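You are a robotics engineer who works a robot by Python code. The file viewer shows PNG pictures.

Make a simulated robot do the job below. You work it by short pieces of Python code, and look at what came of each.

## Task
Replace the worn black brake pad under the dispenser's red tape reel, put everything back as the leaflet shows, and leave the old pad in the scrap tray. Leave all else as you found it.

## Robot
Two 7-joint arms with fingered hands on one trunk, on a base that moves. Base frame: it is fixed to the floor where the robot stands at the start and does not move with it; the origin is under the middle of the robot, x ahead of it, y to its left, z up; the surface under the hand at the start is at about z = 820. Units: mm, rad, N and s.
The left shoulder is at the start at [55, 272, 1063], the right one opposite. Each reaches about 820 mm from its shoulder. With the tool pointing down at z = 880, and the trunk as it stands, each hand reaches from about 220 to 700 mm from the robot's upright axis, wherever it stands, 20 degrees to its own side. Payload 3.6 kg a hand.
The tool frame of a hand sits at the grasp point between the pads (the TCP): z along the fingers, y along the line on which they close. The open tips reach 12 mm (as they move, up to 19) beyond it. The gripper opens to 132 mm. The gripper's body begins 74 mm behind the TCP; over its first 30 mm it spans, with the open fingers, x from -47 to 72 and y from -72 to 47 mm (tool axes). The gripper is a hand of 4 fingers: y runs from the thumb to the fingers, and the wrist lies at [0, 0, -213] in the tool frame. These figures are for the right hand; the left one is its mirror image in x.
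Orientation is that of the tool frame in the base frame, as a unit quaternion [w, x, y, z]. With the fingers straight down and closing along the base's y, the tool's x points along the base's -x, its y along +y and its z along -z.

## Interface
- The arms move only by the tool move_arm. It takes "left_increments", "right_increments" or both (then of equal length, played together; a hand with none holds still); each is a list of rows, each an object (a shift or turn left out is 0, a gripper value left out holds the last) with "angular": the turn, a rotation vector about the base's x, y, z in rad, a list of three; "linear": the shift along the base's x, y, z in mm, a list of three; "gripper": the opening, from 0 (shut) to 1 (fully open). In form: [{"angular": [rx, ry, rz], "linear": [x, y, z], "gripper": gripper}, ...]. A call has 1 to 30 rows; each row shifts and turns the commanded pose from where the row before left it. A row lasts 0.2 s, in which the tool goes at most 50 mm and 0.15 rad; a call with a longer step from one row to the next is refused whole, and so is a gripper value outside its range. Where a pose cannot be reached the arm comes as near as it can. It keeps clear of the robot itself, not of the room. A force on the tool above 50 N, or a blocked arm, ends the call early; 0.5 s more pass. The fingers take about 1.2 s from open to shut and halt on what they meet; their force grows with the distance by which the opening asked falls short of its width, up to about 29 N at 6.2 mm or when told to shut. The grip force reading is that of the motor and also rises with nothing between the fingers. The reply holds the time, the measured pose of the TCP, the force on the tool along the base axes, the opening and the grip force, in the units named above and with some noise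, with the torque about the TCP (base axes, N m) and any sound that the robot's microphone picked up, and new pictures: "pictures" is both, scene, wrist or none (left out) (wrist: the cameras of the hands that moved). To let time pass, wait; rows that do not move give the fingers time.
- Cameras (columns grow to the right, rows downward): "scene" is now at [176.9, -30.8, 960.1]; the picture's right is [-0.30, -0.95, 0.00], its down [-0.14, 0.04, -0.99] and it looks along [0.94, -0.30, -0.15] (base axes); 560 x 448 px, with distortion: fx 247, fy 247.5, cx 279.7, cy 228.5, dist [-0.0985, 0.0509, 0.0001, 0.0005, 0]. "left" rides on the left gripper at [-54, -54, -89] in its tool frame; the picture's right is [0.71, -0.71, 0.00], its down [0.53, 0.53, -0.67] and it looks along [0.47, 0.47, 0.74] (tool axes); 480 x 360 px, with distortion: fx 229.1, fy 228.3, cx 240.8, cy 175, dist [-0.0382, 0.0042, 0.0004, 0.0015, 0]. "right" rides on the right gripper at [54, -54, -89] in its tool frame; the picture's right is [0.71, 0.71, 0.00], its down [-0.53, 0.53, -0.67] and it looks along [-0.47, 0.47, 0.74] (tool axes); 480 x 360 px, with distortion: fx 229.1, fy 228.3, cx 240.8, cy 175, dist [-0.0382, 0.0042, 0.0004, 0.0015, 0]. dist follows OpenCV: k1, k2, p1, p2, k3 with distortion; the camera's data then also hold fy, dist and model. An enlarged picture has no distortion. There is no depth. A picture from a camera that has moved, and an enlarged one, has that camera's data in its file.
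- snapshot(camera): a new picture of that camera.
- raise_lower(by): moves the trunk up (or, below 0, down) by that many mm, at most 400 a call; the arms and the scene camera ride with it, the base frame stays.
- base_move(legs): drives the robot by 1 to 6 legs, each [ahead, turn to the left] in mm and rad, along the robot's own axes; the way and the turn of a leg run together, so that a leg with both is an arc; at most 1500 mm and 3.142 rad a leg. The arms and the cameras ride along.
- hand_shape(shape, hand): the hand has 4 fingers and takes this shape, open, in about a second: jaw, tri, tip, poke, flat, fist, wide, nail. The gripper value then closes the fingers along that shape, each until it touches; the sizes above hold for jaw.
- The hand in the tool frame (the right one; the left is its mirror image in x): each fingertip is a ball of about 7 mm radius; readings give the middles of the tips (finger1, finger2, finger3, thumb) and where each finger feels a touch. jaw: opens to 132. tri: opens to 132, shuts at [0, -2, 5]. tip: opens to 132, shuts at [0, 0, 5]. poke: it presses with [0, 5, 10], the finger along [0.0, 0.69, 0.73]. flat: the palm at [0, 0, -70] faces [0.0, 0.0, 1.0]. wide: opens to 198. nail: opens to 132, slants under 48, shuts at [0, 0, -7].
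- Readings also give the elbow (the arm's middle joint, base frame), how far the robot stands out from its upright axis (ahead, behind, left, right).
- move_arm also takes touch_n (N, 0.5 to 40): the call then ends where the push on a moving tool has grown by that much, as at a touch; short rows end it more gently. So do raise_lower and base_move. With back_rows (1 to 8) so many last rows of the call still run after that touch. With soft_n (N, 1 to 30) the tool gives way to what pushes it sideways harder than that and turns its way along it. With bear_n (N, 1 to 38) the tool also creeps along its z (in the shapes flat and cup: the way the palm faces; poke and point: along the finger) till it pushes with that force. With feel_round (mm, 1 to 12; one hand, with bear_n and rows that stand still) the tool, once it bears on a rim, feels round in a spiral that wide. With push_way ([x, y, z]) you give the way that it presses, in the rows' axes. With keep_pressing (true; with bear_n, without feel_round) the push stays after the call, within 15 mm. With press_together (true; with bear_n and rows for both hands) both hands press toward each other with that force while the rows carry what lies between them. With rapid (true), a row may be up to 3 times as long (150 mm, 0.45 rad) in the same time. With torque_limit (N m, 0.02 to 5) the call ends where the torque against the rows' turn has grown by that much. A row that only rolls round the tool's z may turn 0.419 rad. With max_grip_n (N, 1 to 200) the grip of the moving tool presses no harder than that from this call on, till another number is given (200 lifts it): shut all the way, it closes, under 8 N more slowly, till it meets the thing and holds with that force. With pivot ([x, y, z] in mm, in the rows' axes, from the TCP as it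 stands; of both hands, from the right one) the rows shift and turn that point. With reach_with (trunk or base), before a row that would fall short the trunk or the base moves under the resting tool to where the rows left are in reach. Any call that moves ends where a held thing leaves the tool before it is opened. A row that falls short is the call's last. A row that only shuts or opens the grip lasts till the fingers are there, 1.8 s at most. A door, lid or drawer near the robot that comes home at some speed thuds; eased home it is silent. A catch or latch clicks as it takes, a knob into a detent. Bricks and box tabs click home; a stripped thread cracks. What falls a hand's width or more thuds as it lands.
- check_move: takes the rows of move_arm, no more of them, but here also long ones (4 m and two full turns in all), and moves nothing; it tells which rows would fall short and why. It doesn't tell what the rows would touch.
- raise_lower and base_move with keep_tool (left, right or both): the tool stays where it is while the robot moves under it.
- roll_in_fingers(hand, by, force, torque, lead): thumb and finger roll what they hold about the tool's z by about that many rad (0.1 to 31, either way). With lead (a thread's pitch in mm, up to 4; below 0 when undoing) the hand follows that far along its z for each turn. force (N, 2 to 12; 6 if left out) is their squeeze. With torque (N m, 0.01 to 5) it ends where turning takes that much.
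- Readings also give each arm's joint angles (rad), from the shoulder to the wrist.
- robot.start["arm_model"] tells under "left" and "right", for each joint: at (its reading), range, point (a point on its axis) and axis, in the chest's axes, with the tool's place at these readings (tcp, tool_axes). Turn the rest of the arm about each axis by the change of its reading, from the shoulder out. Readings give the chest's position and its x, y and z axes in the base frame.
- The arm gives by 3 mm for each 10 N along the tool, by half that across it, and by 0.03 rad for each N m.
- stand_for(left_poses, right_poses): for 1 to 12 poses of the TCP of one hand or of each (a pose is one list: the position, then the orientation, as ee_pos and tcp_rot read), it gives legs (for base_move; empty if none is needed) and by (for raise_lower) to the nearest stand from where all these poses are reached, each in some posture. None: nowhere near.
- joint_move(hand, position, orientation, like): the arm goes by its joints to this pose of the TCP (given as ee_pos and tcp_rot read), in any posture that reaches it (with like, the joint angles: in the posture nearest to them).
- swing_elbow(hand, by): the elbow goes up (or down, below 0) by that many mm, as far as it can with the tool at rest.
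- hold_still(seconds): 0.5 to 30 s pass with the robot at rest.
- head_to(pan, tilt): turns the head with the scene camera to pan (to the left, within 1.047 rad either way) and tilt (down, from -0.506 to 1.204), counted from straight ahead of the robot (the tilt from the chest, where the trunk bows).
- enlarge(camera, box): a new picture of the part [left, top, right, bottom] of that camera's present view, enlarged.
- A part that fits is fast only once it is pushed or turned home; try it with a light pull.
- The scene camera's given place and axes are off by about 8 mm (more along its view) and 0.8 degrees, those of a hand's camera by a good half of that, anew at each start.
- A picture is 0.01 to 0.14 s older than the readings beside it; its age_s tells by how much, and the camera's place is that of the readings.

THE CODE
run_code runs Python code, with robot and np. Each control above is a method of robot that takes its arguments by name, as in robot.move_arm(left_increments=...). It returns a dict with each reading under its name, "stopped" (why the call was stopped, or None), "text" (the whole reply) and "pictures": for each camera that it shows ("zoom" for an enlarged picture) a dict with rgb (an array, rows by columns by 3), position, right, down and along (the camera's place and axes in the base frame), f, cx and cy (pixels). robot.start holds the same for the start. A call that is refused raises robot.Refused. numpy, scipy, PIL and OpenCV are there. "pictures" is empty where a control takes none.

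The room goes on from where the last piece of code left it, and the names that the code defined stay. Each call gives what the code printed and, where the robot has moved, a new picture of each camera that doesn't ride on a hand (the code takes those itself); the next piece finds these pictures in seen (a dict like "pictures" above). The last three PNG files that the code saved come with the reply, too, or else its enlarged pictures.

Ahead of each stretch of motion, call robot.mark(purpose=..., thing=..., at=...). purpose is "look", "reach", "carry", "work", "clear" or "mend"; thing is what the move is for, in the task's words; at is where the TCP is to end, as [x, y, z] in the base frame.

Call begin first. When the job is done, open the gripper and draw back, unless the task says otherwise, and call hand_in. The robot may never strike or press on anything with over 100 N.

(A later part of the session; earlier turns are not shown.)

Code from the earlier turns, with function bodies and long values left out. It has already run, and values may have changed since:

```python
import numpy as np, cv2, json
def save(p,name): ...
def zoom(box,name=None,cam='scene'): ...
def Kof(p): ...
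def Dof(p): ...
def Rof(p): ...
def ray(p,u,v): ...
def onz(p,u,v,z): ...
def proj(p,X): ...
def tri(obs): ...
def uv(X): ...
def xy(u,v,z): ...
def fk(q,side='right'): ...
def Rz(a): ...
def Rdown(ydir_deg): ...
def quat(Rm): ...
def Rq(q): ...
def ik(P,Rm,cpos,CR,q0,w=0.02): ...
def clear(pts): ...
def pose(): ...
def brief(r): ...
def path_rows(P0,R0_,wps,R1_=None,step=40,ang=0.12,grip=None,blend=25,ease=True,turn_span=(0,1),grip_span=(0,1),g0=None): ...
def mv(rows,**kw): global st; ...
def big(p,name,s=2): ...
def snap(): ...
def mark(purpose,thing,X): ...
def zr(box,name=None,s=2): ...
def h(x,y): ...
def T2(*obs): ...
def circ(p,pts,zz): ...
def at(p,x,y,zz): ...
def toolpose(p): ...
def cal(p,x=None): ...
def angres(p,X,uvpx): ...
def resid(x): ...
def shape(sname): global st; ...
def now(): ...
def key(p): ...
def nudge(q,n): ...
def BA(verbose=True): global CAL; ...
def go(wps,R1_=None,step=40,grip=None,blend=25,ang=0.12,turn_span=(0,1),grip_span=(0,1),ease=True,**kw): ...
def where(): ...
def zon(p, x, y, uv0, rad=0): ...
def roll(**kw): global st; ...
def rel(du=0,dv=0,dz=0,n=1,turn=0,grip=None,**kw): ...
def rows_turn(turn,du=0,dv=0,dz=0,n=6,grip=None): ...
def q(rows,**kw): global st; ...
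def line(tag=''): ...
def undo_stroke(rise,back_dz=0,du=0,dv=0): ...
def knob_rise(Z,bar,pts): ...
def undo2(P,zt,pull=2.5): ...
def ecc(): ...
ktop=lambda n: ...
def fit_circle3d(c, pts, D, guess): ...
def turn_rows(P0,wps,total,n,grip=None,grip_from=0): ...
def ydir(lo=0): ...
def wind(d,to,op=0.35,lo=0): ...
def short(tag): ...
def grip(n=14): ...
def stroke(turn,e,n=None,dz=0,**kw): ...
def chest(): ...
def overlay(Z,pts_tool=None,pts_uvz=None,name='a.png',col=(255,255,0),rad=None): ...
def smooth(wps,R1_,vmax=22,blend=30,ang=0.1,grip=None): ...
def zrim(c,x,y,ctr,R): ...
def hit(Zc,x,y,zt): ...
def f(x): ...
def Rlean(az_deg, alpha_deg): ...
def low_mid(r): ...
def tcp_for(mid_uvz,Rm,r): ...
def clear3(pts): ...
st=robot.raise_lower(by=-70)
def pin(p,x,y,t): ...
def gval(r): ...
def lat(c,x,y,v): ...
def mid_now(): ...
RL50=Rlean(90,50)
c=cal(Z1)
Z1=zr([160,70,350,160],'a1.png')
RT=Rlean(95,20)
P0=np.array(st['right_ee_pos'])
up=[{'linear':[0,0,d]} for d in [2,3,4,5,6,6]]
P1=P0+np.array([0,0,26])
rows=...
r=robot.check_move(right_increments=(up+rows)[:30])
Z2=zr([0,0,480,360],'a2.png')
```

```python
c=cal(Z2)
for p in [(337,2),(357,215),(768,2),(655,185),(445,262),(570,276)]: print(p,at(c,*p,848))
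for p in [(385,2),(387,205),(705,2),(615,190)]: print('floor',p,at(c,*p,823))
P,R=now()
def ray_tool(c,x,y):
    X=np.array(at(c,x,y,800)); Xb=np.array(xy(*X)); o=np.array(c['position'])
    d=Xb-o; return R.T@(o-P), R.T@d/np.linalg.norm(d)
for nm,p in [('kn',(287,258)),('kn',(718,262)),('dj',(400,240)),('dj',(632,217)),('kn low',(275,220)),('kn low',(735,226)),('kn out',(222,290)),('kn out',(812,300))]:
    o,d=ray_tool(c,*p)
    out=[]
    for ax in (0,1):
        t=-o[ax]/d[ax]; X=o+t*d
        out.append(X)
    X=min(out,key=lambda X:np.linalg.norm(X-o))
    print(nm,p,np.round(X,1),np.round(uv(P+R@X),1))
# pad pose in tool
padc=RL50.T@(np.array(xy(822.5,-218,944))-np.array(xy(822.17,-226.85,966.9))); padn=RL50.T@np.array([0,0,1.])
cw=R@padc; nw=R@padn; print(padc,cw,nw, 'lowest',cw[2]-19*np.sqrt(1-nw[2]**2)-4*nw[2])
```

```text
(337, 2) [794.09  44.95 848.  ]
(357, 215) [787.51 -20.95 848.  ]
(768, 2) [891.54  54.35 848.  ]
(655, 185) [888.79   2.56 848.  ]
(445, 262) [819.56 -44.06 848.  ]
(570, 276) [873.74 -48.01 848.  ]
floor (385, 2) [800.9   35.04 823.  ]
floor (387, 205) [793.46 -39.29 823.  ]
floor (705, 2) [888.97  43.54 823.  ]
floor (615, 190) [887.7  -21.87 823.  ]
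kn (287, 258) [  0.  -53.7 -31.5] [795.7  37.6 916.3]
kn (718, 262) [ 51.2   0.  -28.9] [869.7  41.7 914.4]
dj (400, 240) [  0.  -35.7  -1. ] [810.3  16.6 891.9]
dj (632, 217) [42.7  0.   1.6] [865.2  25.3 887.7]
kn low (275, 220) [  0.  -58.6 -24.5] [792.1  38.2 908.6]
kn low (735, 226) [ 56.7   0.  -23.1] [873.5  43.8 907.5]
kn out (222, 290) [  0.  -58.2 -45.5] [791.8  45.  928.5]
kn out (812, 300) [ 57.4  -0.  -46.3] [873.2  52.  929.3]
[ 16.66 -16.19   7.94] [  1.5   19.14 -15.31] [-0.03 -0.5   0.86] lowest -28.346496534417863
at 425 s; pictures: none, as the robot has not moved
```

```python
rows=[{'linear':list(np.array(xy(0.9*f,-1*f,d))-np.array(xy(0,0,0)))} for d,f in [(-6,0.2),(-11,0.3),(-12,0.3),(-9,0.2),(-6,0),(-3.5,0)]]
mv(rows)
line('down')
Za=zr([100,0,400,225],'a0.png')
mark('clear','old brake pad',[838,-4,905])
mv([{'gripper':gval(41)},{'linear':[0,0,2]},{'linear':[0,0,8]},{'linear':[0,0,16]},{'linear':[0,0,16]},{'linear':[0,0,10]}],max_grip_n=10)
line('up')
Z2=zr([0,0,480,360],'a2.png')
```

```text
t 427.0 uvz [838.2   -3.66 852.8 ] F [ 0.45  0.37 -0.1 ] T [0.03 0.02 0.02] gap 48.5 grip 4.0 stopped None
   > right_touch: [[28.5, -4.0, 6.5], -, -, [3.0, -28.0, 5.1]]
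   > right joints allow a turn about the tool's z of: [4.363, -1.571]
down t 427.0 [838.2   -3.66 852.8 ] F [ 0.45  0.37 -0.1 ] Tz 0.02 gap 48.5 g 4.0 touch [[28.5, -4.0, 6.5], None, None, [3.0, -28.0, 5.1]] None []
t 429.5 uvz [839.76  -3.92 905.  ] F [-0.02  0.1  -0.4 ] T [-0.   -0.04  0.  ] gap 67.7 grip 0.1 stopped None
   > right joints allow a turn about the tool's z of: [4.363, -1.571]
up t 429.5 [839.76  -3.92 905.  ] F [-0.02  0.1  -0.4 ] Tz 0.0 gap 67.7 g 0.1 touch None None []
at 429 s; pictures: scene, a0.png, a2.png
```

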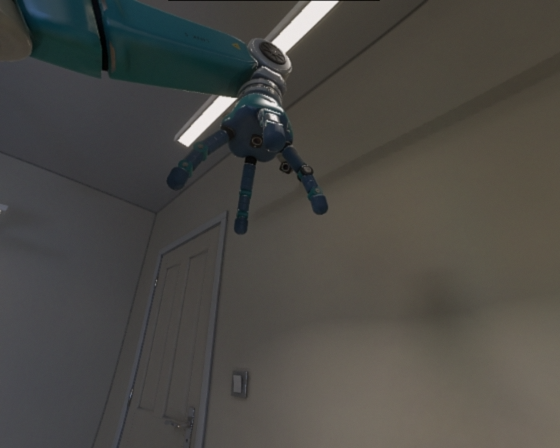

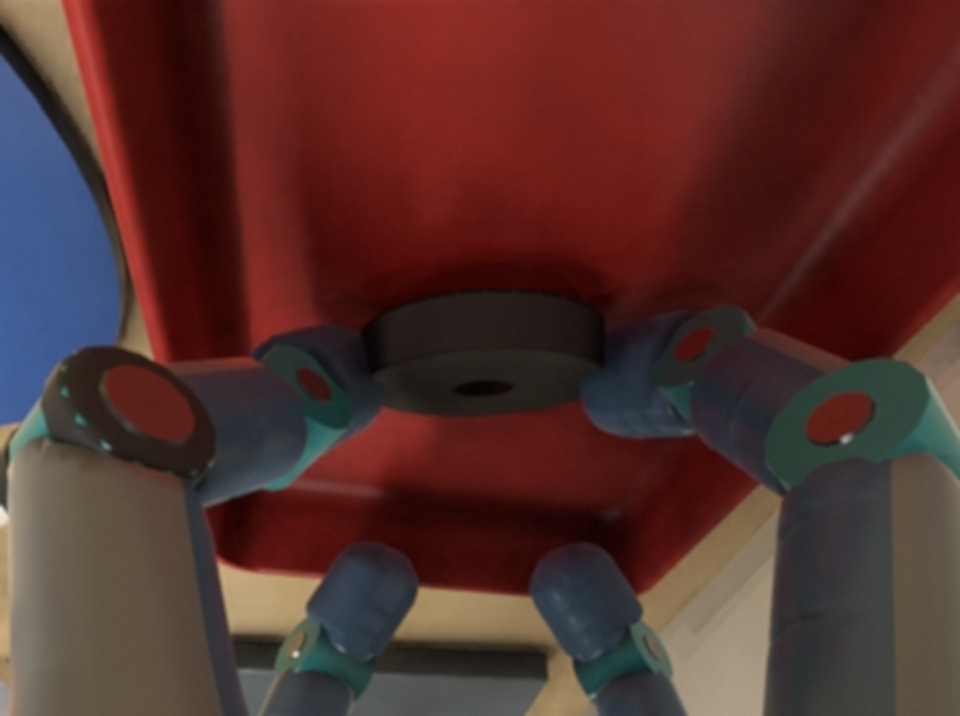

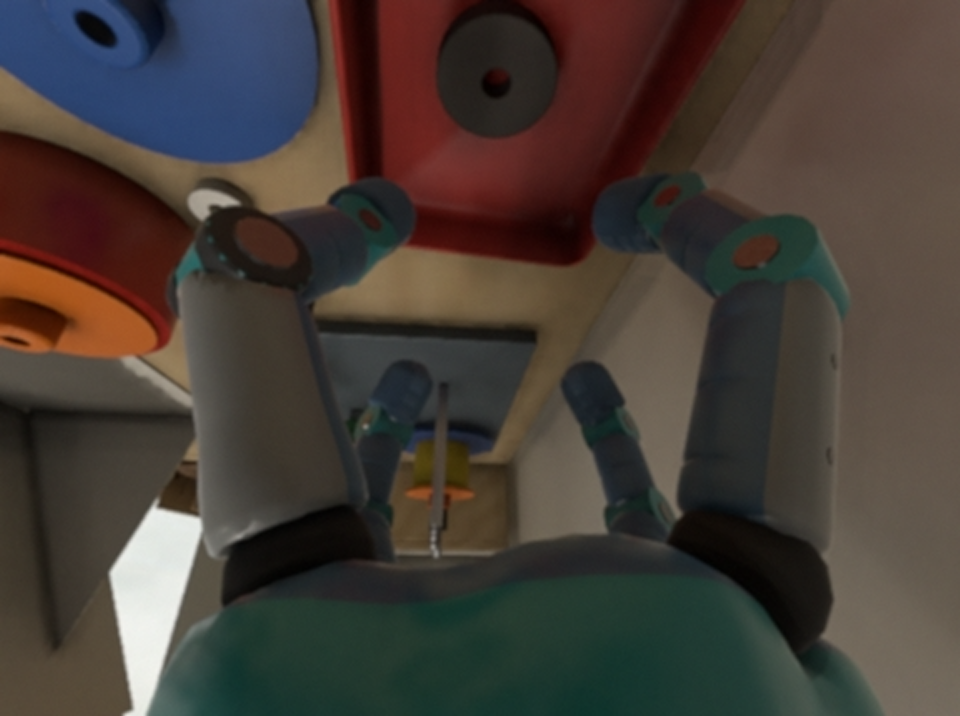

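```python
mark('look','new brake pad',[839.8,-3.9,905])
X=np.array(xy(587,105,835)); print(X)
d=X[:2]-np.array([113,-145]); print(np.arctan2(d[1],d[0])-0.888, np.linalg.norm(d))
r=robot.head_to(pan=-0.55,tilt=0.8)
p=r['pictures']['scene']; print(p['position'])
print(proj(p,X), proj(p,[587,105,835]))
big(p,'a0.png')
```

```text
[596.13  15.   835.  ]
-0.5681899512450022 508.9337030953641
[ 241.9  -60.1 1166.9]
[[303.58 215.1 ]] [[259.77 207.93]]
at 431 s; pictures: scene, a0.png
```

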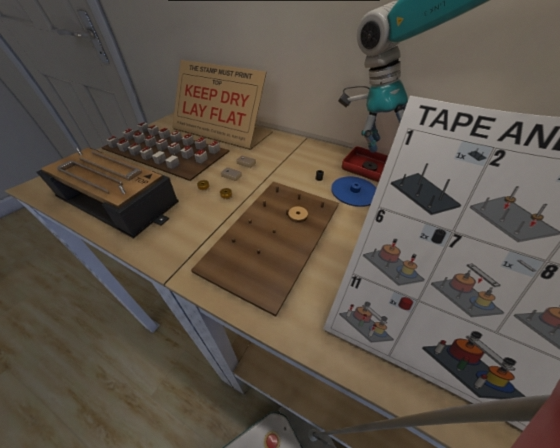

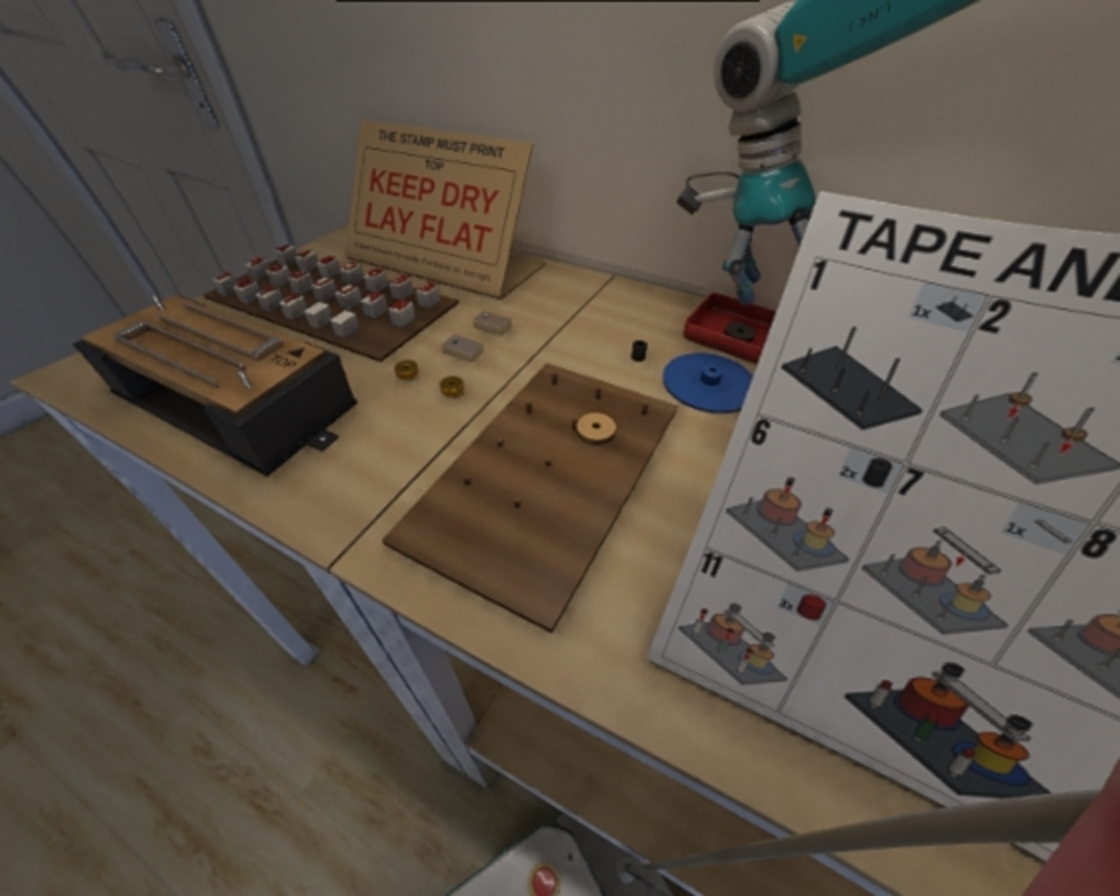

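```python
r=robot.enlarge(camera='scene',box=[250,175,350,255])
ZS=r['pictures']['zoom']; big(ZS,'a0.png'); print(ZS['rgb'].shape)
print(h(100,100))
```

```text
(445, 560, 3)
(49.75, 49.75)
at 431 s; pictures: a0.png
```

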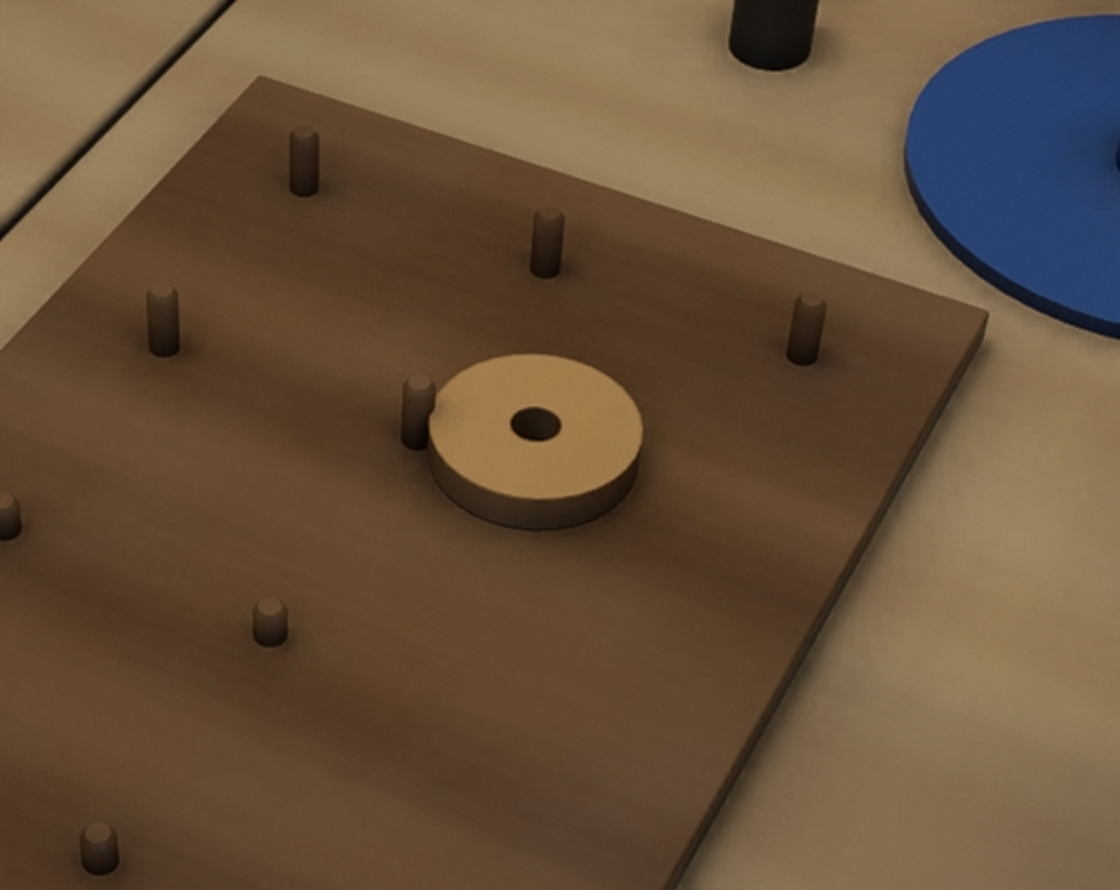

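```python
c=ZS
print('spacer base front',at(c,770,69,820),'disc left',at(c,906,160,823.6))
for zz in (836,838):
    print('pad',zz,at(c,535,424,zz),circ(c,[(428,428),(535,353),(643,432),(540,498),(460,375),(610,378),(615,478),(460,478)],zz))
for p in [(417,440),(546,270),(803,356),(304,188),(164,347),(270,636)]: print('peg',at(c,*p,828))
print('corner',at(c,989,313,828),at(c,985,337,820),at(c,260,76,828))
print(chest())
cp,CR=chest()
q0=np.array(st['right_joint angles'])
for yd in (315,360,405,270):
  for X in ([590,105,900],[590,105,840]):
    try:
        res=ik(np.array(xy(*X)),Rdown(yd),cp,CR,q0)
        print(yd,X,res)
    except Exception as e: print('E',e)
```

```text
spacer base front [731.74 127.87 820.  ] disc left [709.78  89.27 823.6 ]
pad 836 [586.85 117.18 836.  ] (array([586.67, 117.08]), np.float64(38.7), 0.29)
pad 838 [584.81 116.34 838.  ] (array([584.63, 116.23]), np.float64(38.4), 0.29)
peg [580.86 137.78 828.  ]
peg [636.66 137.8  828.  ]
peg [636.38  83.99 828.  ]
peg [637.25 192.16 828.  ]
peg [581.39 192.   828.  ]
peg [524.93 137.5  828.  ]
corner [665.17  57.03 828.  ] [667.66  57.24 820.  ] [666.92 219.   828.  ]
(array([ 112.1, -147.7, 1296.3]), array([[ 0.63, -0.78,  0.  ],
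       [ 0.78,  0.63,  0.  ],
       [-0.  ,  0.  ,  1.  ]]))
315 [590, 105, 900] (array([ 0.9 ,  0.94, -1.23,  1.69, -1.93,  1.3 , -0.37]), np.float64(0.028399827679997776), array([[ 290.93, -267.7 , 1297.71],
       [ 351.93, -296.9 , 1304.85],
       [ 440.97, -293.4 , 1276.14],
       [ 644.72, -257.76, 1200.05],
       [ 648.51, -167.51, 1165.4 ],
       [ 599.18,   14.57, 1112.86],
       [ 599.17,   14.56, 1057.83]]))
315 [590, 105, 840] (array([ 0.82,  0.84, -1.25,  1.54, -2.01,  1.21, -0.42]), np.float64(0.026667062743975914), array([[ 290.93, -267.7 , 1297.71],
       [ 351.57, -297.87, 1303.78],
       [ 436.85, -291.48, 1265.69],
       [ 629.32, -249.97, 1166.67],
       [ 637.84, -164.36, 1122.4 ],
       [ 599.18,   14.56, 1052.86],
       [ 599.17,   14.56,  997.83]]))
360 [590, 105, 900] (array([ 0.96,  0.95, -1.32,  1.7 , -1.89,  1.24, -1.13]), np.float64(0.018979419528695255), array([[ 290.93, -267.7 , 1297.71],
       [ 352.18, -296.11, 1305.82],
       [ 442.47, -290.92, 1281.64],
       [ 648.79, -251.92, 1214.68],
       [ 651.51, -163.2 , 1176.18],
       [ 599.18,   14.56, 1112.86],
       [ 599.18,   14.55, 1057.84]]))
360 [590, 105, 840] (array([ 0.89,  0.86, -1.36,  1.55, -1.96,  1.14, -1.17]), np.float64(0.016635843904572976), array([[ 290.93, -267.7 , 1297.71],
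       [ 351.91, -296.95, 1304.79],
       [ 439.03, -288.14, 1271.66],
       [ 635.16, -241.88, 1182.41],
       [ 642.2 , -158.31, 1134.17],
       [ 599.18,   14.55, 1052.86],
       [ 599.18,   14.55,  997.84]]))
405 [590, 105, 900] (array([ 1.01,  0.96, -1.4 ,  1.7 , -1.86,  1.19, -1.9 ]), np.float64(0.01155756071039547), array([[ 290.93, -267.7 , 1297.71],
       [ 352.35, -295.48, 1306.67],
       [ 443.44, -288.73, 1286.12],
       [ 651.38, -246.59, 1226.49],
       [ 653.4 , -159.27, 1184.86],
       [ 599.17,   14.57, 1112.87],
       [ 599.17,   14.56, 1057.84]]))
405 [590, 105, 840] (array([ 0.95,  0.87, -1.46,  1.55, -1.92,  1.09, -1.94]), np.float64(0.008446688195474714), array([[ 290.93, -267.7 , 1297.71],
       [ 352.15, -296.21, 1305.69],
       [ 440.43, -285.13, 1276.57],
       [ 638.89, -234.42, 1195.23],
       [ 644.98, -152.72, 1143.76],
       [ 599.17,   14.56, 1052.87],
       [ 599.17,   14.56,  997.84]]))
270 [590, 105, 900] (array([ 0.82,  0.91, -1.11,  1.69, -1.99,  1.37,  0.38]), np.float64(0.03773436076339833), array([[ 290.93, -267.7 , 1297.71],
       [ 351.55, -297.93, 1303.72],
       [ 438.48, -296.24, 1269.  ],
       [ 637.9 , -264.19, 1180.83],
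       [ 643.51, -172.25, 1151.25],
       [ 599.19,   14.59, 1112.86],
       [ 599.18,   14.59, 1057.83]]))
270 [590, 105, 840] (array([ 0.74,  0.81, -1.12,  1.54, -2.08,  1.29,  0.32]), np.float64(0.03606056203356257), array([[ 290.93, -267.7 , 1297.71],
       [ 351.08, -299.04, 1302.64],
       [ 433.35, -295.2 , 1258.14],
       [ 619.82, -258.62, 1146.5 ],
       [ 630.75, -170.84, 1107.3 ],
       [ 599.19,   14.59, 1052.86],
       [ 599.18,   14.58,  997.83]]))
at 431 s; pictures: none, as the robot has not moved
```

```python
R330=Rdown(330)
mark('reach','new brake pad',[580,106,840])
go([[760,35,915],[640,92,905],[580,106,880]],R330,step=40,grip=gval(38),blend=40)
line('hover'); print(st['right_elbow'])
cp,CR=chest()
res=ik(*now(),cp,CR,np.array(st['right_joint angles'])); print(res[2], clear3(res[2]))
Z3=zr([0,0,480,360],'a0.png')
Z4=zr([170,60,330,180],'a1.png')
```

```text
t 433.5 uvz [578.46 106.42 879.3 ] F [-0.4  -0.06 -0.3 ] T [0.02 0.   0.02] gap 62.8 grip 0.0 stopped None
   > right joints allow a turn about the tool's z of: [4.189, -2.443]
hover t 433.5 [578.46 106.42 879.3 ] F [-0.4  -0.06 -0.3 ] Tz 0.02 gap 62.8 g 0.0 touch None None []
[644.3, -248.1, 1202.3]
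[[ 290.93 -267.88 1297.7 ]
 [ 352.1  -296.54 1305.48]
 [ 441.22 -289.13 1277.81]
 [ 643.52 -245.45 1202.09]
 [ 643.67 -158.12 1160.47]
 [ 586.64   16.46 1092.58]
 [ 586.75   16.42 1037.55]] 87.12319840133408
at 434 s; pictures: scene, a0.png, a1.png
```

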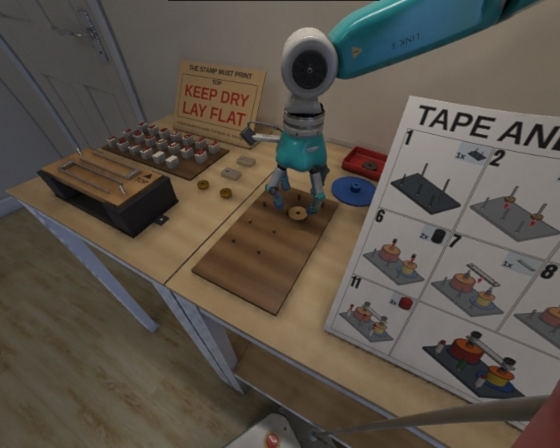

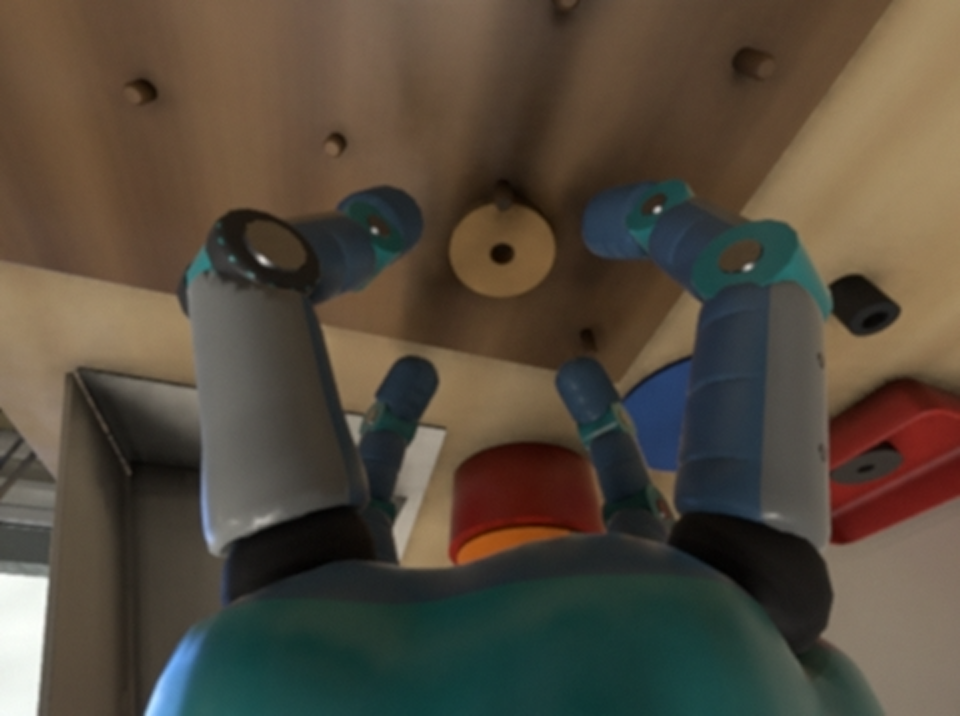

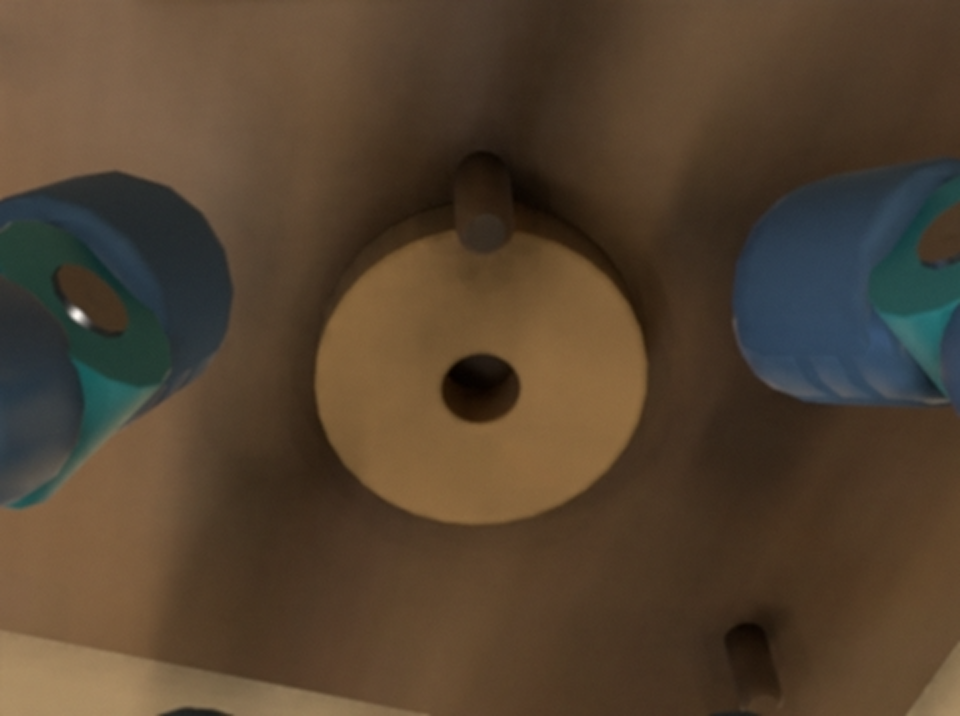

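```python
c=cal(Z4)
pts=[(315,375),(648,375),(481,525),(350,283),(612,281),(352,470),(610,470),(420,238),(545,240),(410,511),(555,510)]
for zz in (834,836,838): print(zz,circ(c,pts,zz),at(c,481,387,zz))
print(fit_circle3d(c,pts,38,[579,106,837]))
print('peg',at(c,484,232,842),at(c,483,175,829))
print(zrim(c,425,212,(579,107),19) if 1 else '')
cs=ZS
print(T2((c,481,387),(cs,535,424)))
for z in (860,840):
    res=ik(np.array(xy(579,106,z)),R330,cp,CR,np.array(st['right_joint angles'])); print(z,clear3(res[2]))
```

```text
834 (array([581.07, 100.49]), np.float64(39.0), 0.21) [580.97 100.67 834.  ]
836 (array([580.68, 101.57]), np.float64(38.5), 0.2) [580.58 101.75 836.  ]
838 (array([580.29, 102.65]), np.float64(37.9), 0.2) [580.2  102.83 838.  ]
Traceback (most recent call last):
  File "code121", line 4, in <module>
    print(fit_circle3d(c,pts,38,[579,106,837]))
          ~~~~~~~~~~~~^^^^^^^^^^^^^^^^^^^^^^^^
  File "code51", line 10, in fit_circle3d
    s=least_squares(f,np.r_[guess]); return s.x[:3],np.degrees(np.arctan(s.x[3:])),np.round(np.std(s.fun),2)
  File "code51", line 6, in f
    n=np.array([x[3],x[4],1.]); n/=np.linalg.norm(n); out=[]
                ~^^^
IndexError: index 3 is out of bounds for axis 0 with size 3
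at 434 s; pictures: none, as the robot has not moved
```

```python
print(uv(now()[0]))
mark('reach','new brake pad',[580.4,102.5,841])
go([[580.6,102.5,862],[580.6,102.5,847]],R330,step=12,grip=gval(30),blend=8)
line('low'); print(st['right_elbow'],st['right_fingertips'])
Z5=zr([170,90,330,210],'a1.png')
c=cal(Z5)
print(uv(toolpose(c)[0]))
```

```text
[577.89 104.94 879.68]
t 434.8 uvz [580.5  104.31 845.9 ] F [-0.79 -0.12 -0.1 ] T [0.01 0.   0.03] gap 44.4 grip 0.1 stopped None
   > right joints allow a turn about the tool's z of: [4.189, -2.443]
low t 434.8 [580.5  104.31 845.9 ] F [-0.79 -0.12 -0.1 ] Tz 0.03 gap 44.4 g 0.1 touch None None []
[634.0, -241.3, 1186.7] [[25.6, -0.5, 3.7], [0.0, 26.8, 3.7], [-26.8, -0.3, 4.1], [-0.1, -28.0, 5.1]]
[577.29  99.68 852.3 ]
at 435 s; pictures: scene, a1.png
```

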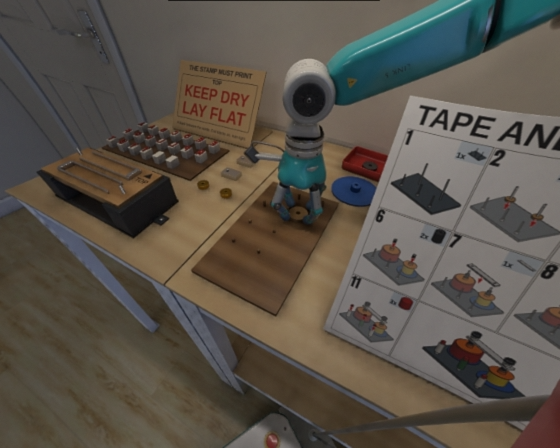

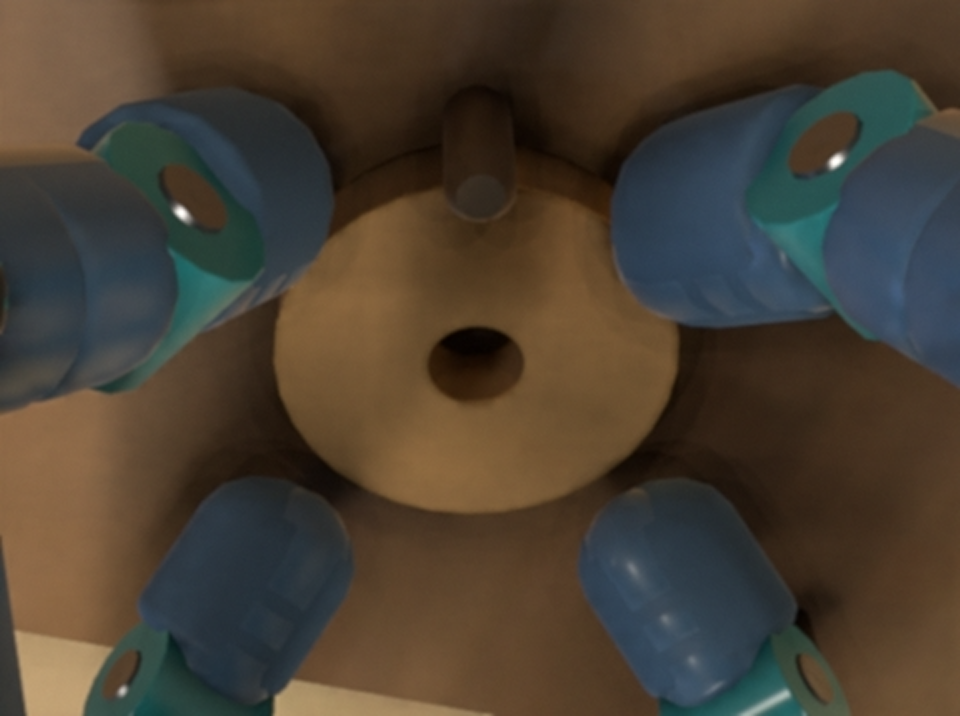

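```python
print(uv(toolpose(Z5)[0]),uv(now()[0]))
pts=[(274,352),(679,350),(477,513),(330,467),(625,464),(400,503),(555,502),(365,212),(580,205),(290,415),(662,415)]
for zz in (836,837,838,839): print(zz,circ(c,pts,zz),at(c,476,363,zz))
print(T2((c,476,363),(cal(Z4),481,387)))
print('hole',circ(c,[(428,363),(524,363),(476,326),(476,402),(442,337),(510,337),(442,390),(510,390)],837.7))
print('bottom edge', zrim(c,400,156,(580.4,102.5),19), zrim(c,560,158,(580.4,102.5),19), 'top', zrim(c,400,196,(580.4,102.5),19))
s=snap(); 
print(st['right_fingertips'])
```

```text
[581.28 102.33 846.17] [581.28 102.33 846.17]
836 (array([582.05, 100.71]), np.float64(38.7), 0.16) [581.84 101.01 836.  ]
837 (array([581.81, 101.41]), np.float64(38.3), 0.16) [581.6 101.7 837. ]
838 (array([581.57, 102.1 ]), np.float64(37.9), 0.16) [581.37 102.4  838.  ]
839 (array([581.34, 102.8 ]), np.float64(37.6), 0.16) [581.13 103.09 839.  ]
(array([579.86, 105.25, 842.28]), [0.51, 0.51])
hole (array([581.49, 102.01]), np.float64(8.9), 0.06)
bottom edge 832.6 831.5 top 839.7
[[25.6, -0.5, 3.7], [0.0, 26.8, 3.7], [-26.8, -0.3, 4.1], [-0.1, -28.0, 5.1]]
at 435 s; pictures: none, as the robot has not moved
```

```python
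mv([{'linear':[0,0,-1.5]}]*2+[{'linear':[0,0,-1]}]*7,touch_n=4)
line('touch'); print(st['right_fingertips'], st['right_touch'])
```

```text
t 436.8 uvz [581.56 103.36 842.2 ] F [1.3 0.1 2.9] T [-0.01  0.02 -0.03] gap 46.1 grip 0.1 stopped stopped in row 7 (right hand): the force on the tool changed by as much as was asked; the commanded pose now lies on the row's line, as far along as the tool got
   > right_touch: [-, [0.4, 28.5, 13.4], [-28.8, -0.6, 12.0], -]
   > right joints allow a turn about the tool's z of: [4.189, -2.443]
   > stopped in row 7 (right hand): the force on the tool changed by as much as was asked; the commanded pose now lies on the row's line, as far along as the tool got
touch t 436.8 [581.56 103.36 842.2 ] F [1.3 0.1 2.9] Tz -0.03 gap 46.1 g 0.1 touch [None, [0.4, 28.5, 13.4], [-28.8, -0.6, 12.0], None] stopped in row 7 (right hand): the force on the tool changed by as much as was asked; the commanded pose now lies on the row's line, as far along as the tool got ["stopped in row 7 (right hand): the force on the tool changed by as much as was asked; the commanded pose now lies on the row's line, as far along as the tool got"]
[[30.1, 0.3, 4.8], [-0.2, 30.3, 5.4], [-29.4, -0.9, 5.3], [-0.7, -30.0, 5.1]] [None, [0.4, 28.5, 13.4], [-28.8, -0.6, 12.0], None]
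at 437 s; pictures: scene
```

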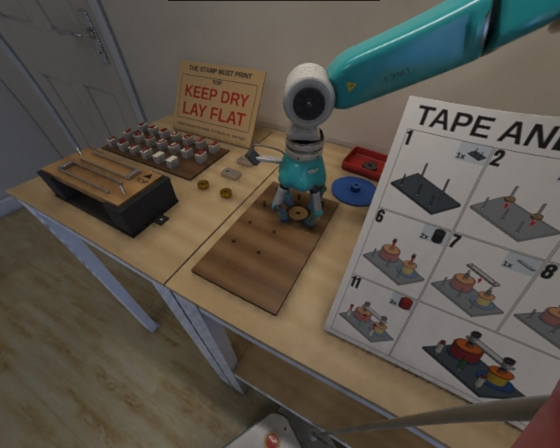

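```python
mv([{'linear':[0,0,-0.8]},{'linear':[0,0,-0.7]},{'gripper':0.0},{},{},{},{}],max_grip_n=5)
line('closed'); print(st['right_fingertips'], st['right_touch'])
P,R=now()
print([np.round(uv(P+R@np.array(t)),1) for t in st['right_fingertips']])
Z6=zr([170,90,330,210],'a1.png')
```

```text
t 438.4 uvz [580.88 103.15 839.8 ] F [-0.93  0.77  2.8 ] T [ 0.02  0.02 -0.01] gap 32.6 grip 3.9 stopped None
   > left_mean force: [0.17, -0.02, -0.12]
   > right_mean force: [-0.12, 0.05, 4.75]
   > right_touch: [[18.7, 0.4, 7.1], [1.5, 19.2, 5.8], [-17.9, 1.4, 5.4], [-1.1, -19.1, 5.8]]
   > right joints allow a turn about the tool's z of: [4.189, -2.443]
closed t 438.4 [580.88 103.15 839.8 ] F [-0.13  0.03  4.75] Tz -0.01 gap 32.6 g 3.9 touch [[18.7, 0.4, 7.1], [1.5, 19.2, 5.8], [-17.9, 1.4, 5.4], [-1.1, -19.1, 5.8]] None []
[[23.6, 0.2, 5.0], [-0.2, 22.2, 5.0], [-21.3, -0.8, 4.3], [-0.5, -22.2, 5.7]] [[18.7, 0.4, 7.1], [1.5, 19.2, 5.8], [-17.9, 1.4, 5.4], [-1.1, -19.1, 5.8]]
[array([594.1, 123.7, 835.3]), array([601.3,  92.1, 835.3]), array([570.8,  85.3, 836. ]), array([562.7, 114. , 834.6])]
at 438 s; pictures: scene, a1.png
```

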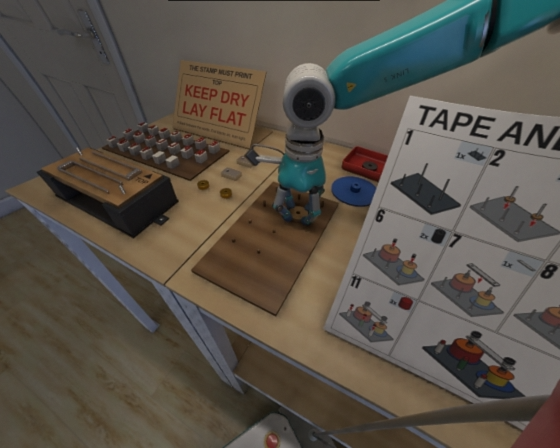

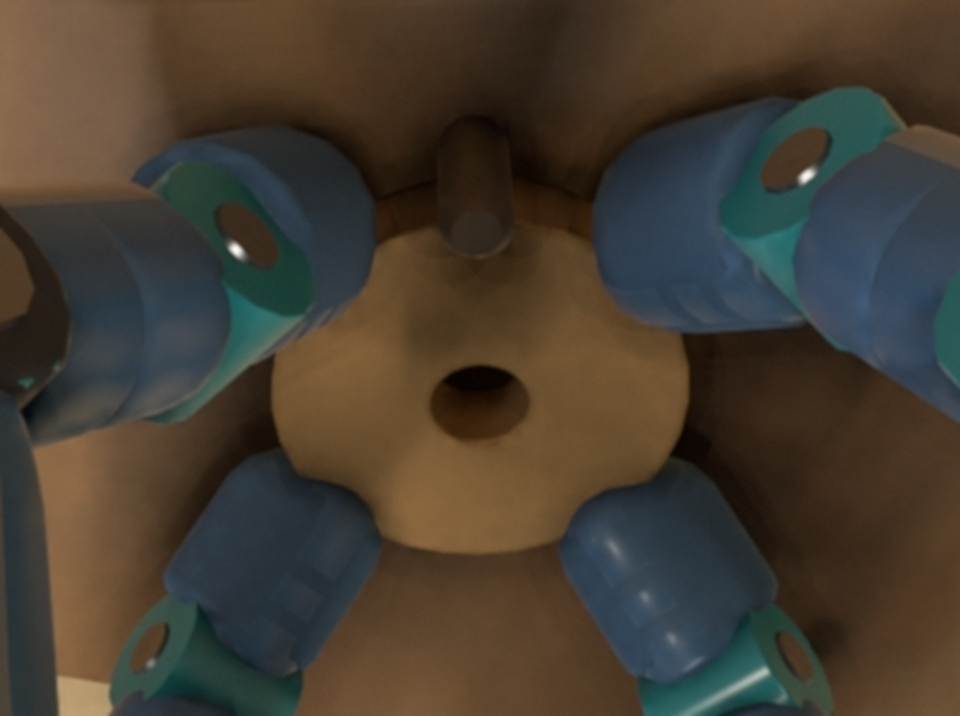

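```python
mark('carry','new brake pad',[822.3,-218,887])
mv([{'linear':[0,0,d]} for d in [1,1.5,2,3,4,6,7,6]])
line('lift'); print(st['right_fingertips'], st['right_touch'])
Z7=zr([170,90,330,210],'a1.png')
```

```text
t 440.4 uvz [580.51 104.92 869.4 ] F [-0.1  -0.02  0.2 ] T [0.01 0.   0.  ] gap 33.1 grip 4.9 stopped None
   > right_touch: [[18.4, -2.1, 5.6], [1.1, 17.1, 5.0], [-17.7, 0.7, 4.7], [-0.9, -16.8, 5.5]]
   > right joints allow a turn about the tool's z of: [4.189, -2.443]
lift t 440.4 [580.51 104.92 869.4 ] F [-0.1  -0.02  0.2 ] Tz 0.0 gap 33.1 g 4.9 touch [[18.4, -2.1, 5.6], [1.1, 17.1, 5.0], [-17.7, 0.7, 4.7], [-0.9, -16.8, 5.5]] None []
[[23.6, 0.2, 5.0], [-0.2, 22.2, 5.0], [-21.3, -0.8, 4.3], [-0.5, -22.2, 5.7]] [[18.4, -2.1, 5.6], [1.1, 17.1, 5.0], [-17.7, 0.7, 4.7], [-0.9, -16.8, 5.5]]
at 440 s; pictures: scene, a1.png
```

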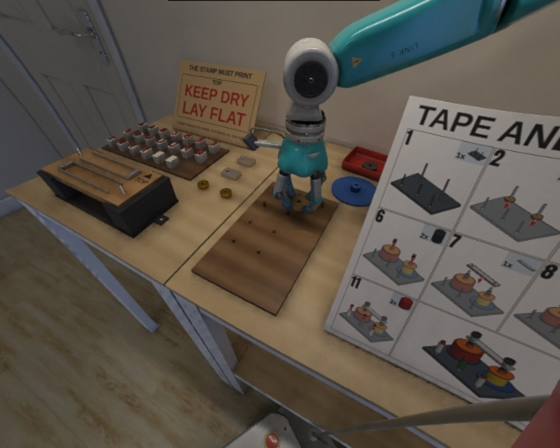

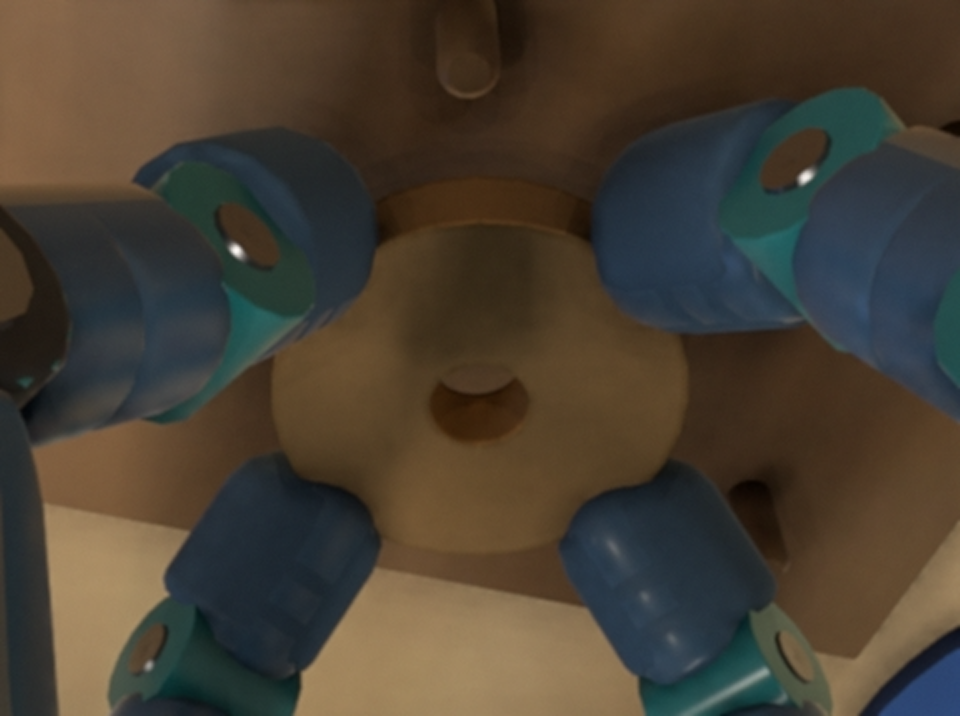

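```python
go([[600,100,915],[740,-30,1005],[822.3,-218,1005]],R330,step=36,blend=60)
line('above post'); print(st['right_elbow'], st['right_touch'])
Z8=zr([170,20,330,210],'a1.png')
Z9=zr([0,0,480,360],'a0.png')
print(uv(toolpose(Z8)[0]), Z8['rgb'].shape)
```

```text
t 443.6 uvz [ 821.68 -218.32 1005.6 ] F [ 0.26 -0.37  0.8 ] T [ 0.02 -0.04 -0.03] gap 32.9 grip 5.2 stopped None
   > right_touch: [[18.3, -0.8, 4.8], [1.1, 18.2, 4.7], [-17.9, 1.2, 5.6], [-1.2, -17.0, 4.8]]
   > right joints allow a turn about the tool's z of: [4.712, -1.222]
above post t 443.6 [ 821.68 -218.32 1005.6 ] F [ 0.26 -0.37  0.8 ] Tz -0.03 gap 32.9 g 5.2 touch [[18.3, -0.8, 4.8], [1.1, 18.2, 4.7], [-17.9, 1.2, 5.6], [-1.2, -17.0, 4.8]] None []
[593.4, -477.1, 1390.8] [[18.3, -0.8, 4.8], [1.1, 18.2, 4.7], [-17.9, 1.2, 5.6], [-1.2, -17.0, 4.8]]
[ 823.66 -220.37 1004.35] (358, 480, 3)
at 444 s; pictures: scene, a1.png, a0.png
```

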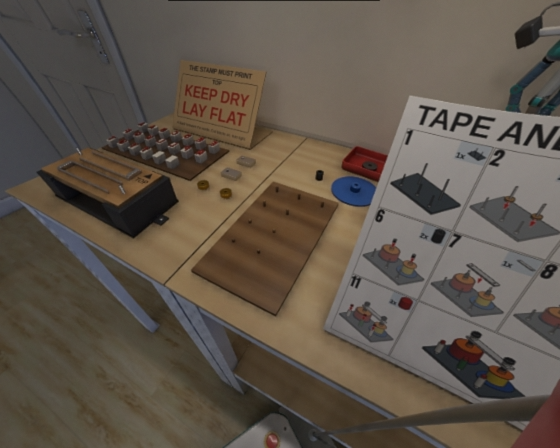

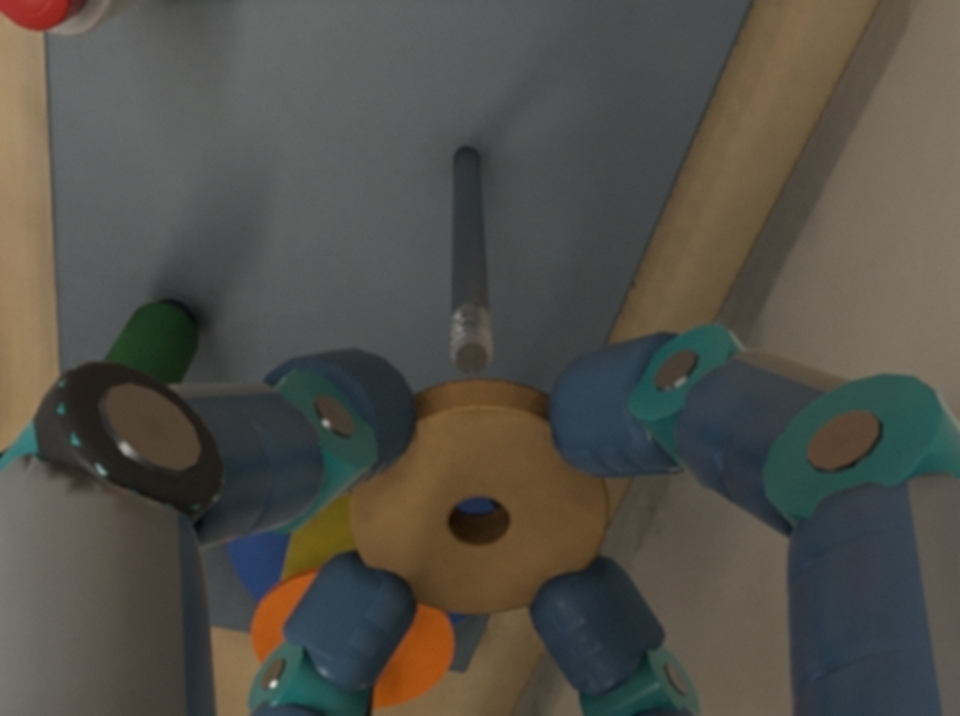

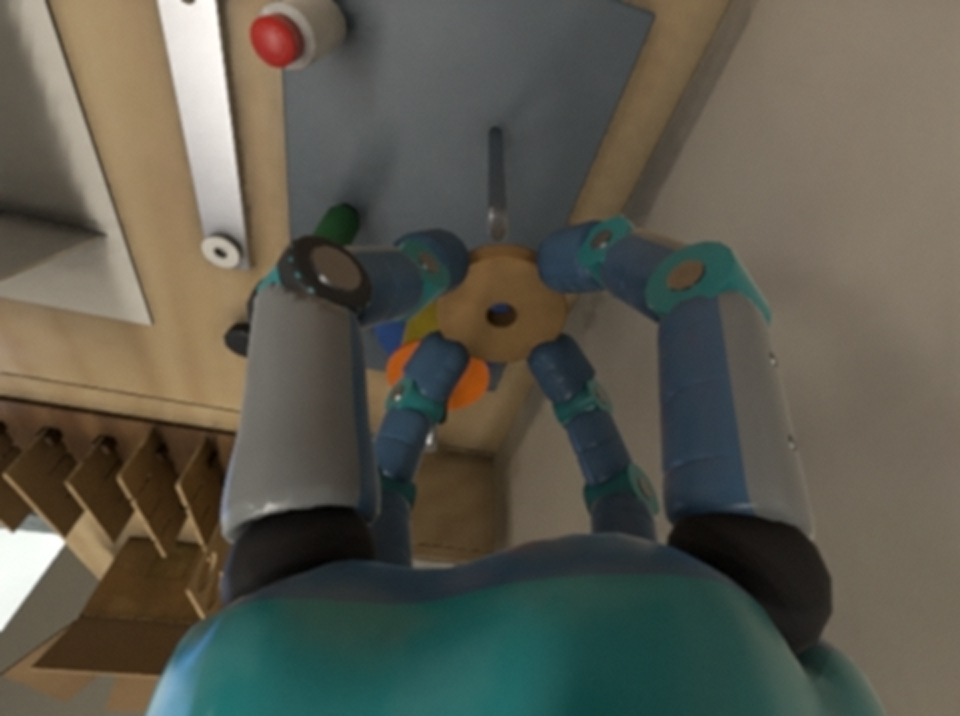

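```python
c=cal(Z8); Pt,Rt=toolpose(Z8); T=uv(Pt); print(T, uv(now()[0]))
print('tip',at(c,471,357,953.6),at(c,471,357,955),'foot',at(c,466,159,835.5))
pts=[(350,510),(608,505),(479,612),(479,406),(425,415),(535,415),(360,548),(598,548),(430,606),(520,608)]
for dz in (1,2,3,4): print(dz,circ(c,pts,T[2]-dz),at(c,479,521,T[2]-dz))
print(np.round(Rt,3))
Z8b=zr([200,40,300,200],'a1.png'); print(uv(toolpose(Z8b)[0]))
```

```text
[ 823.66 -220.37 1004.35] [ 823.66 -220.37 1004.35]
tip [ 823.12 -219.67  953.6 ] [ 822.9  -218.99  955.  ] foot [ 822.85 -218.09  835.5 ]
1 (array([ 823.49, -219.32]), np.float64(36.8), 0.15) [ 823.55 -219.52 1003.35]
2 (array([ 823.73, -220.06]), np.float64(37.2), 0.15) [ 823.79 -220.26 1002.35]
3 (array([ 823.97, -220.79]), np.float64(37.5), 0.15) [ 824.03 -221.   1001.35]
4 (array([ 824.22, -221.53]), np.float64(37.9), 0.15) [ 824.28 -221.73 1000.35]
[[ 0.63  0.78 -0.01]
 [ 0.78 -0.63 -0.  ]
 [-0.01 -0.   -1.  ]]
[ 823.66 -220.37 1004.35]
at 444 s; pictures: a1.png
```

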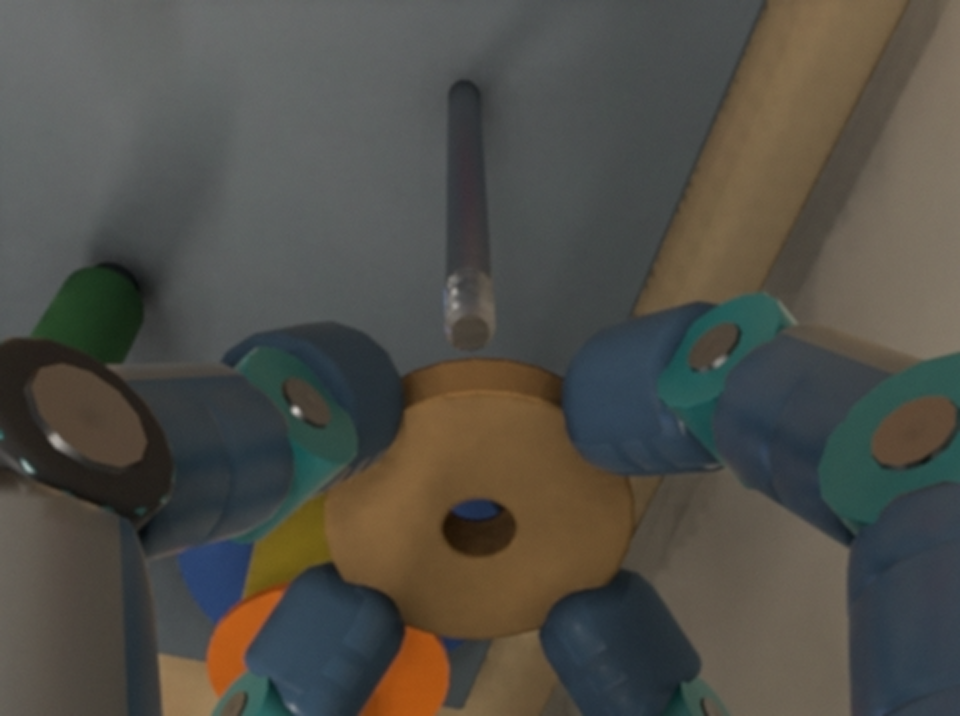

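```python
def dl(du=0,dv=0,dz=0): return [float(a) for a in np.array(xy(du,dv,dz))-np.array(xy(0,0,0))]
mv([{'linear':dl(-0.4,0.5,-6)},{'linear':dl(-0.4,0.4,-11)},{'linear':dl(0,0,-11)},{'linear':dl(0,0,-6)},{'linear':dl(0,0,-3)},{}])
line('near')
Za=zr([215,125,285,185],'a1.png'); print(uv(toolpose(Za)[0]))
```

```text
t 444.9 uvz [ 821.62 -216.61  970.1 ] F [ 0.5  -0.63 -0.5 ] T [-0.03 -0.02 -0.02] gap 32.9 grip 5.7 stopped None
   > right_touch: [[18.1, -0.6, 5.0], [0.7, 18.3, 5.7], [-17.2, 1.7, 5.5], [-0.2, -17.0, 5.2]]
   > right joints allow a turn about the tool's z of: [4.712, -1.222]
near t 444.9 [ 821.62 -216.61  970.1 ] F [ 0.5  -0.63 -0.5 ] Tz -0.02 gap 32.9 g 5.7 touch [[18.1, -0.6, 5.0], [0.7, 18.3, 5.7], [-17.2, 1.7, 5.5], [-0.2, -17.0, 5.2]] None []
[ 822.14 -216.59  969.18]
at 445 s; pictures: scene, a1.png
```

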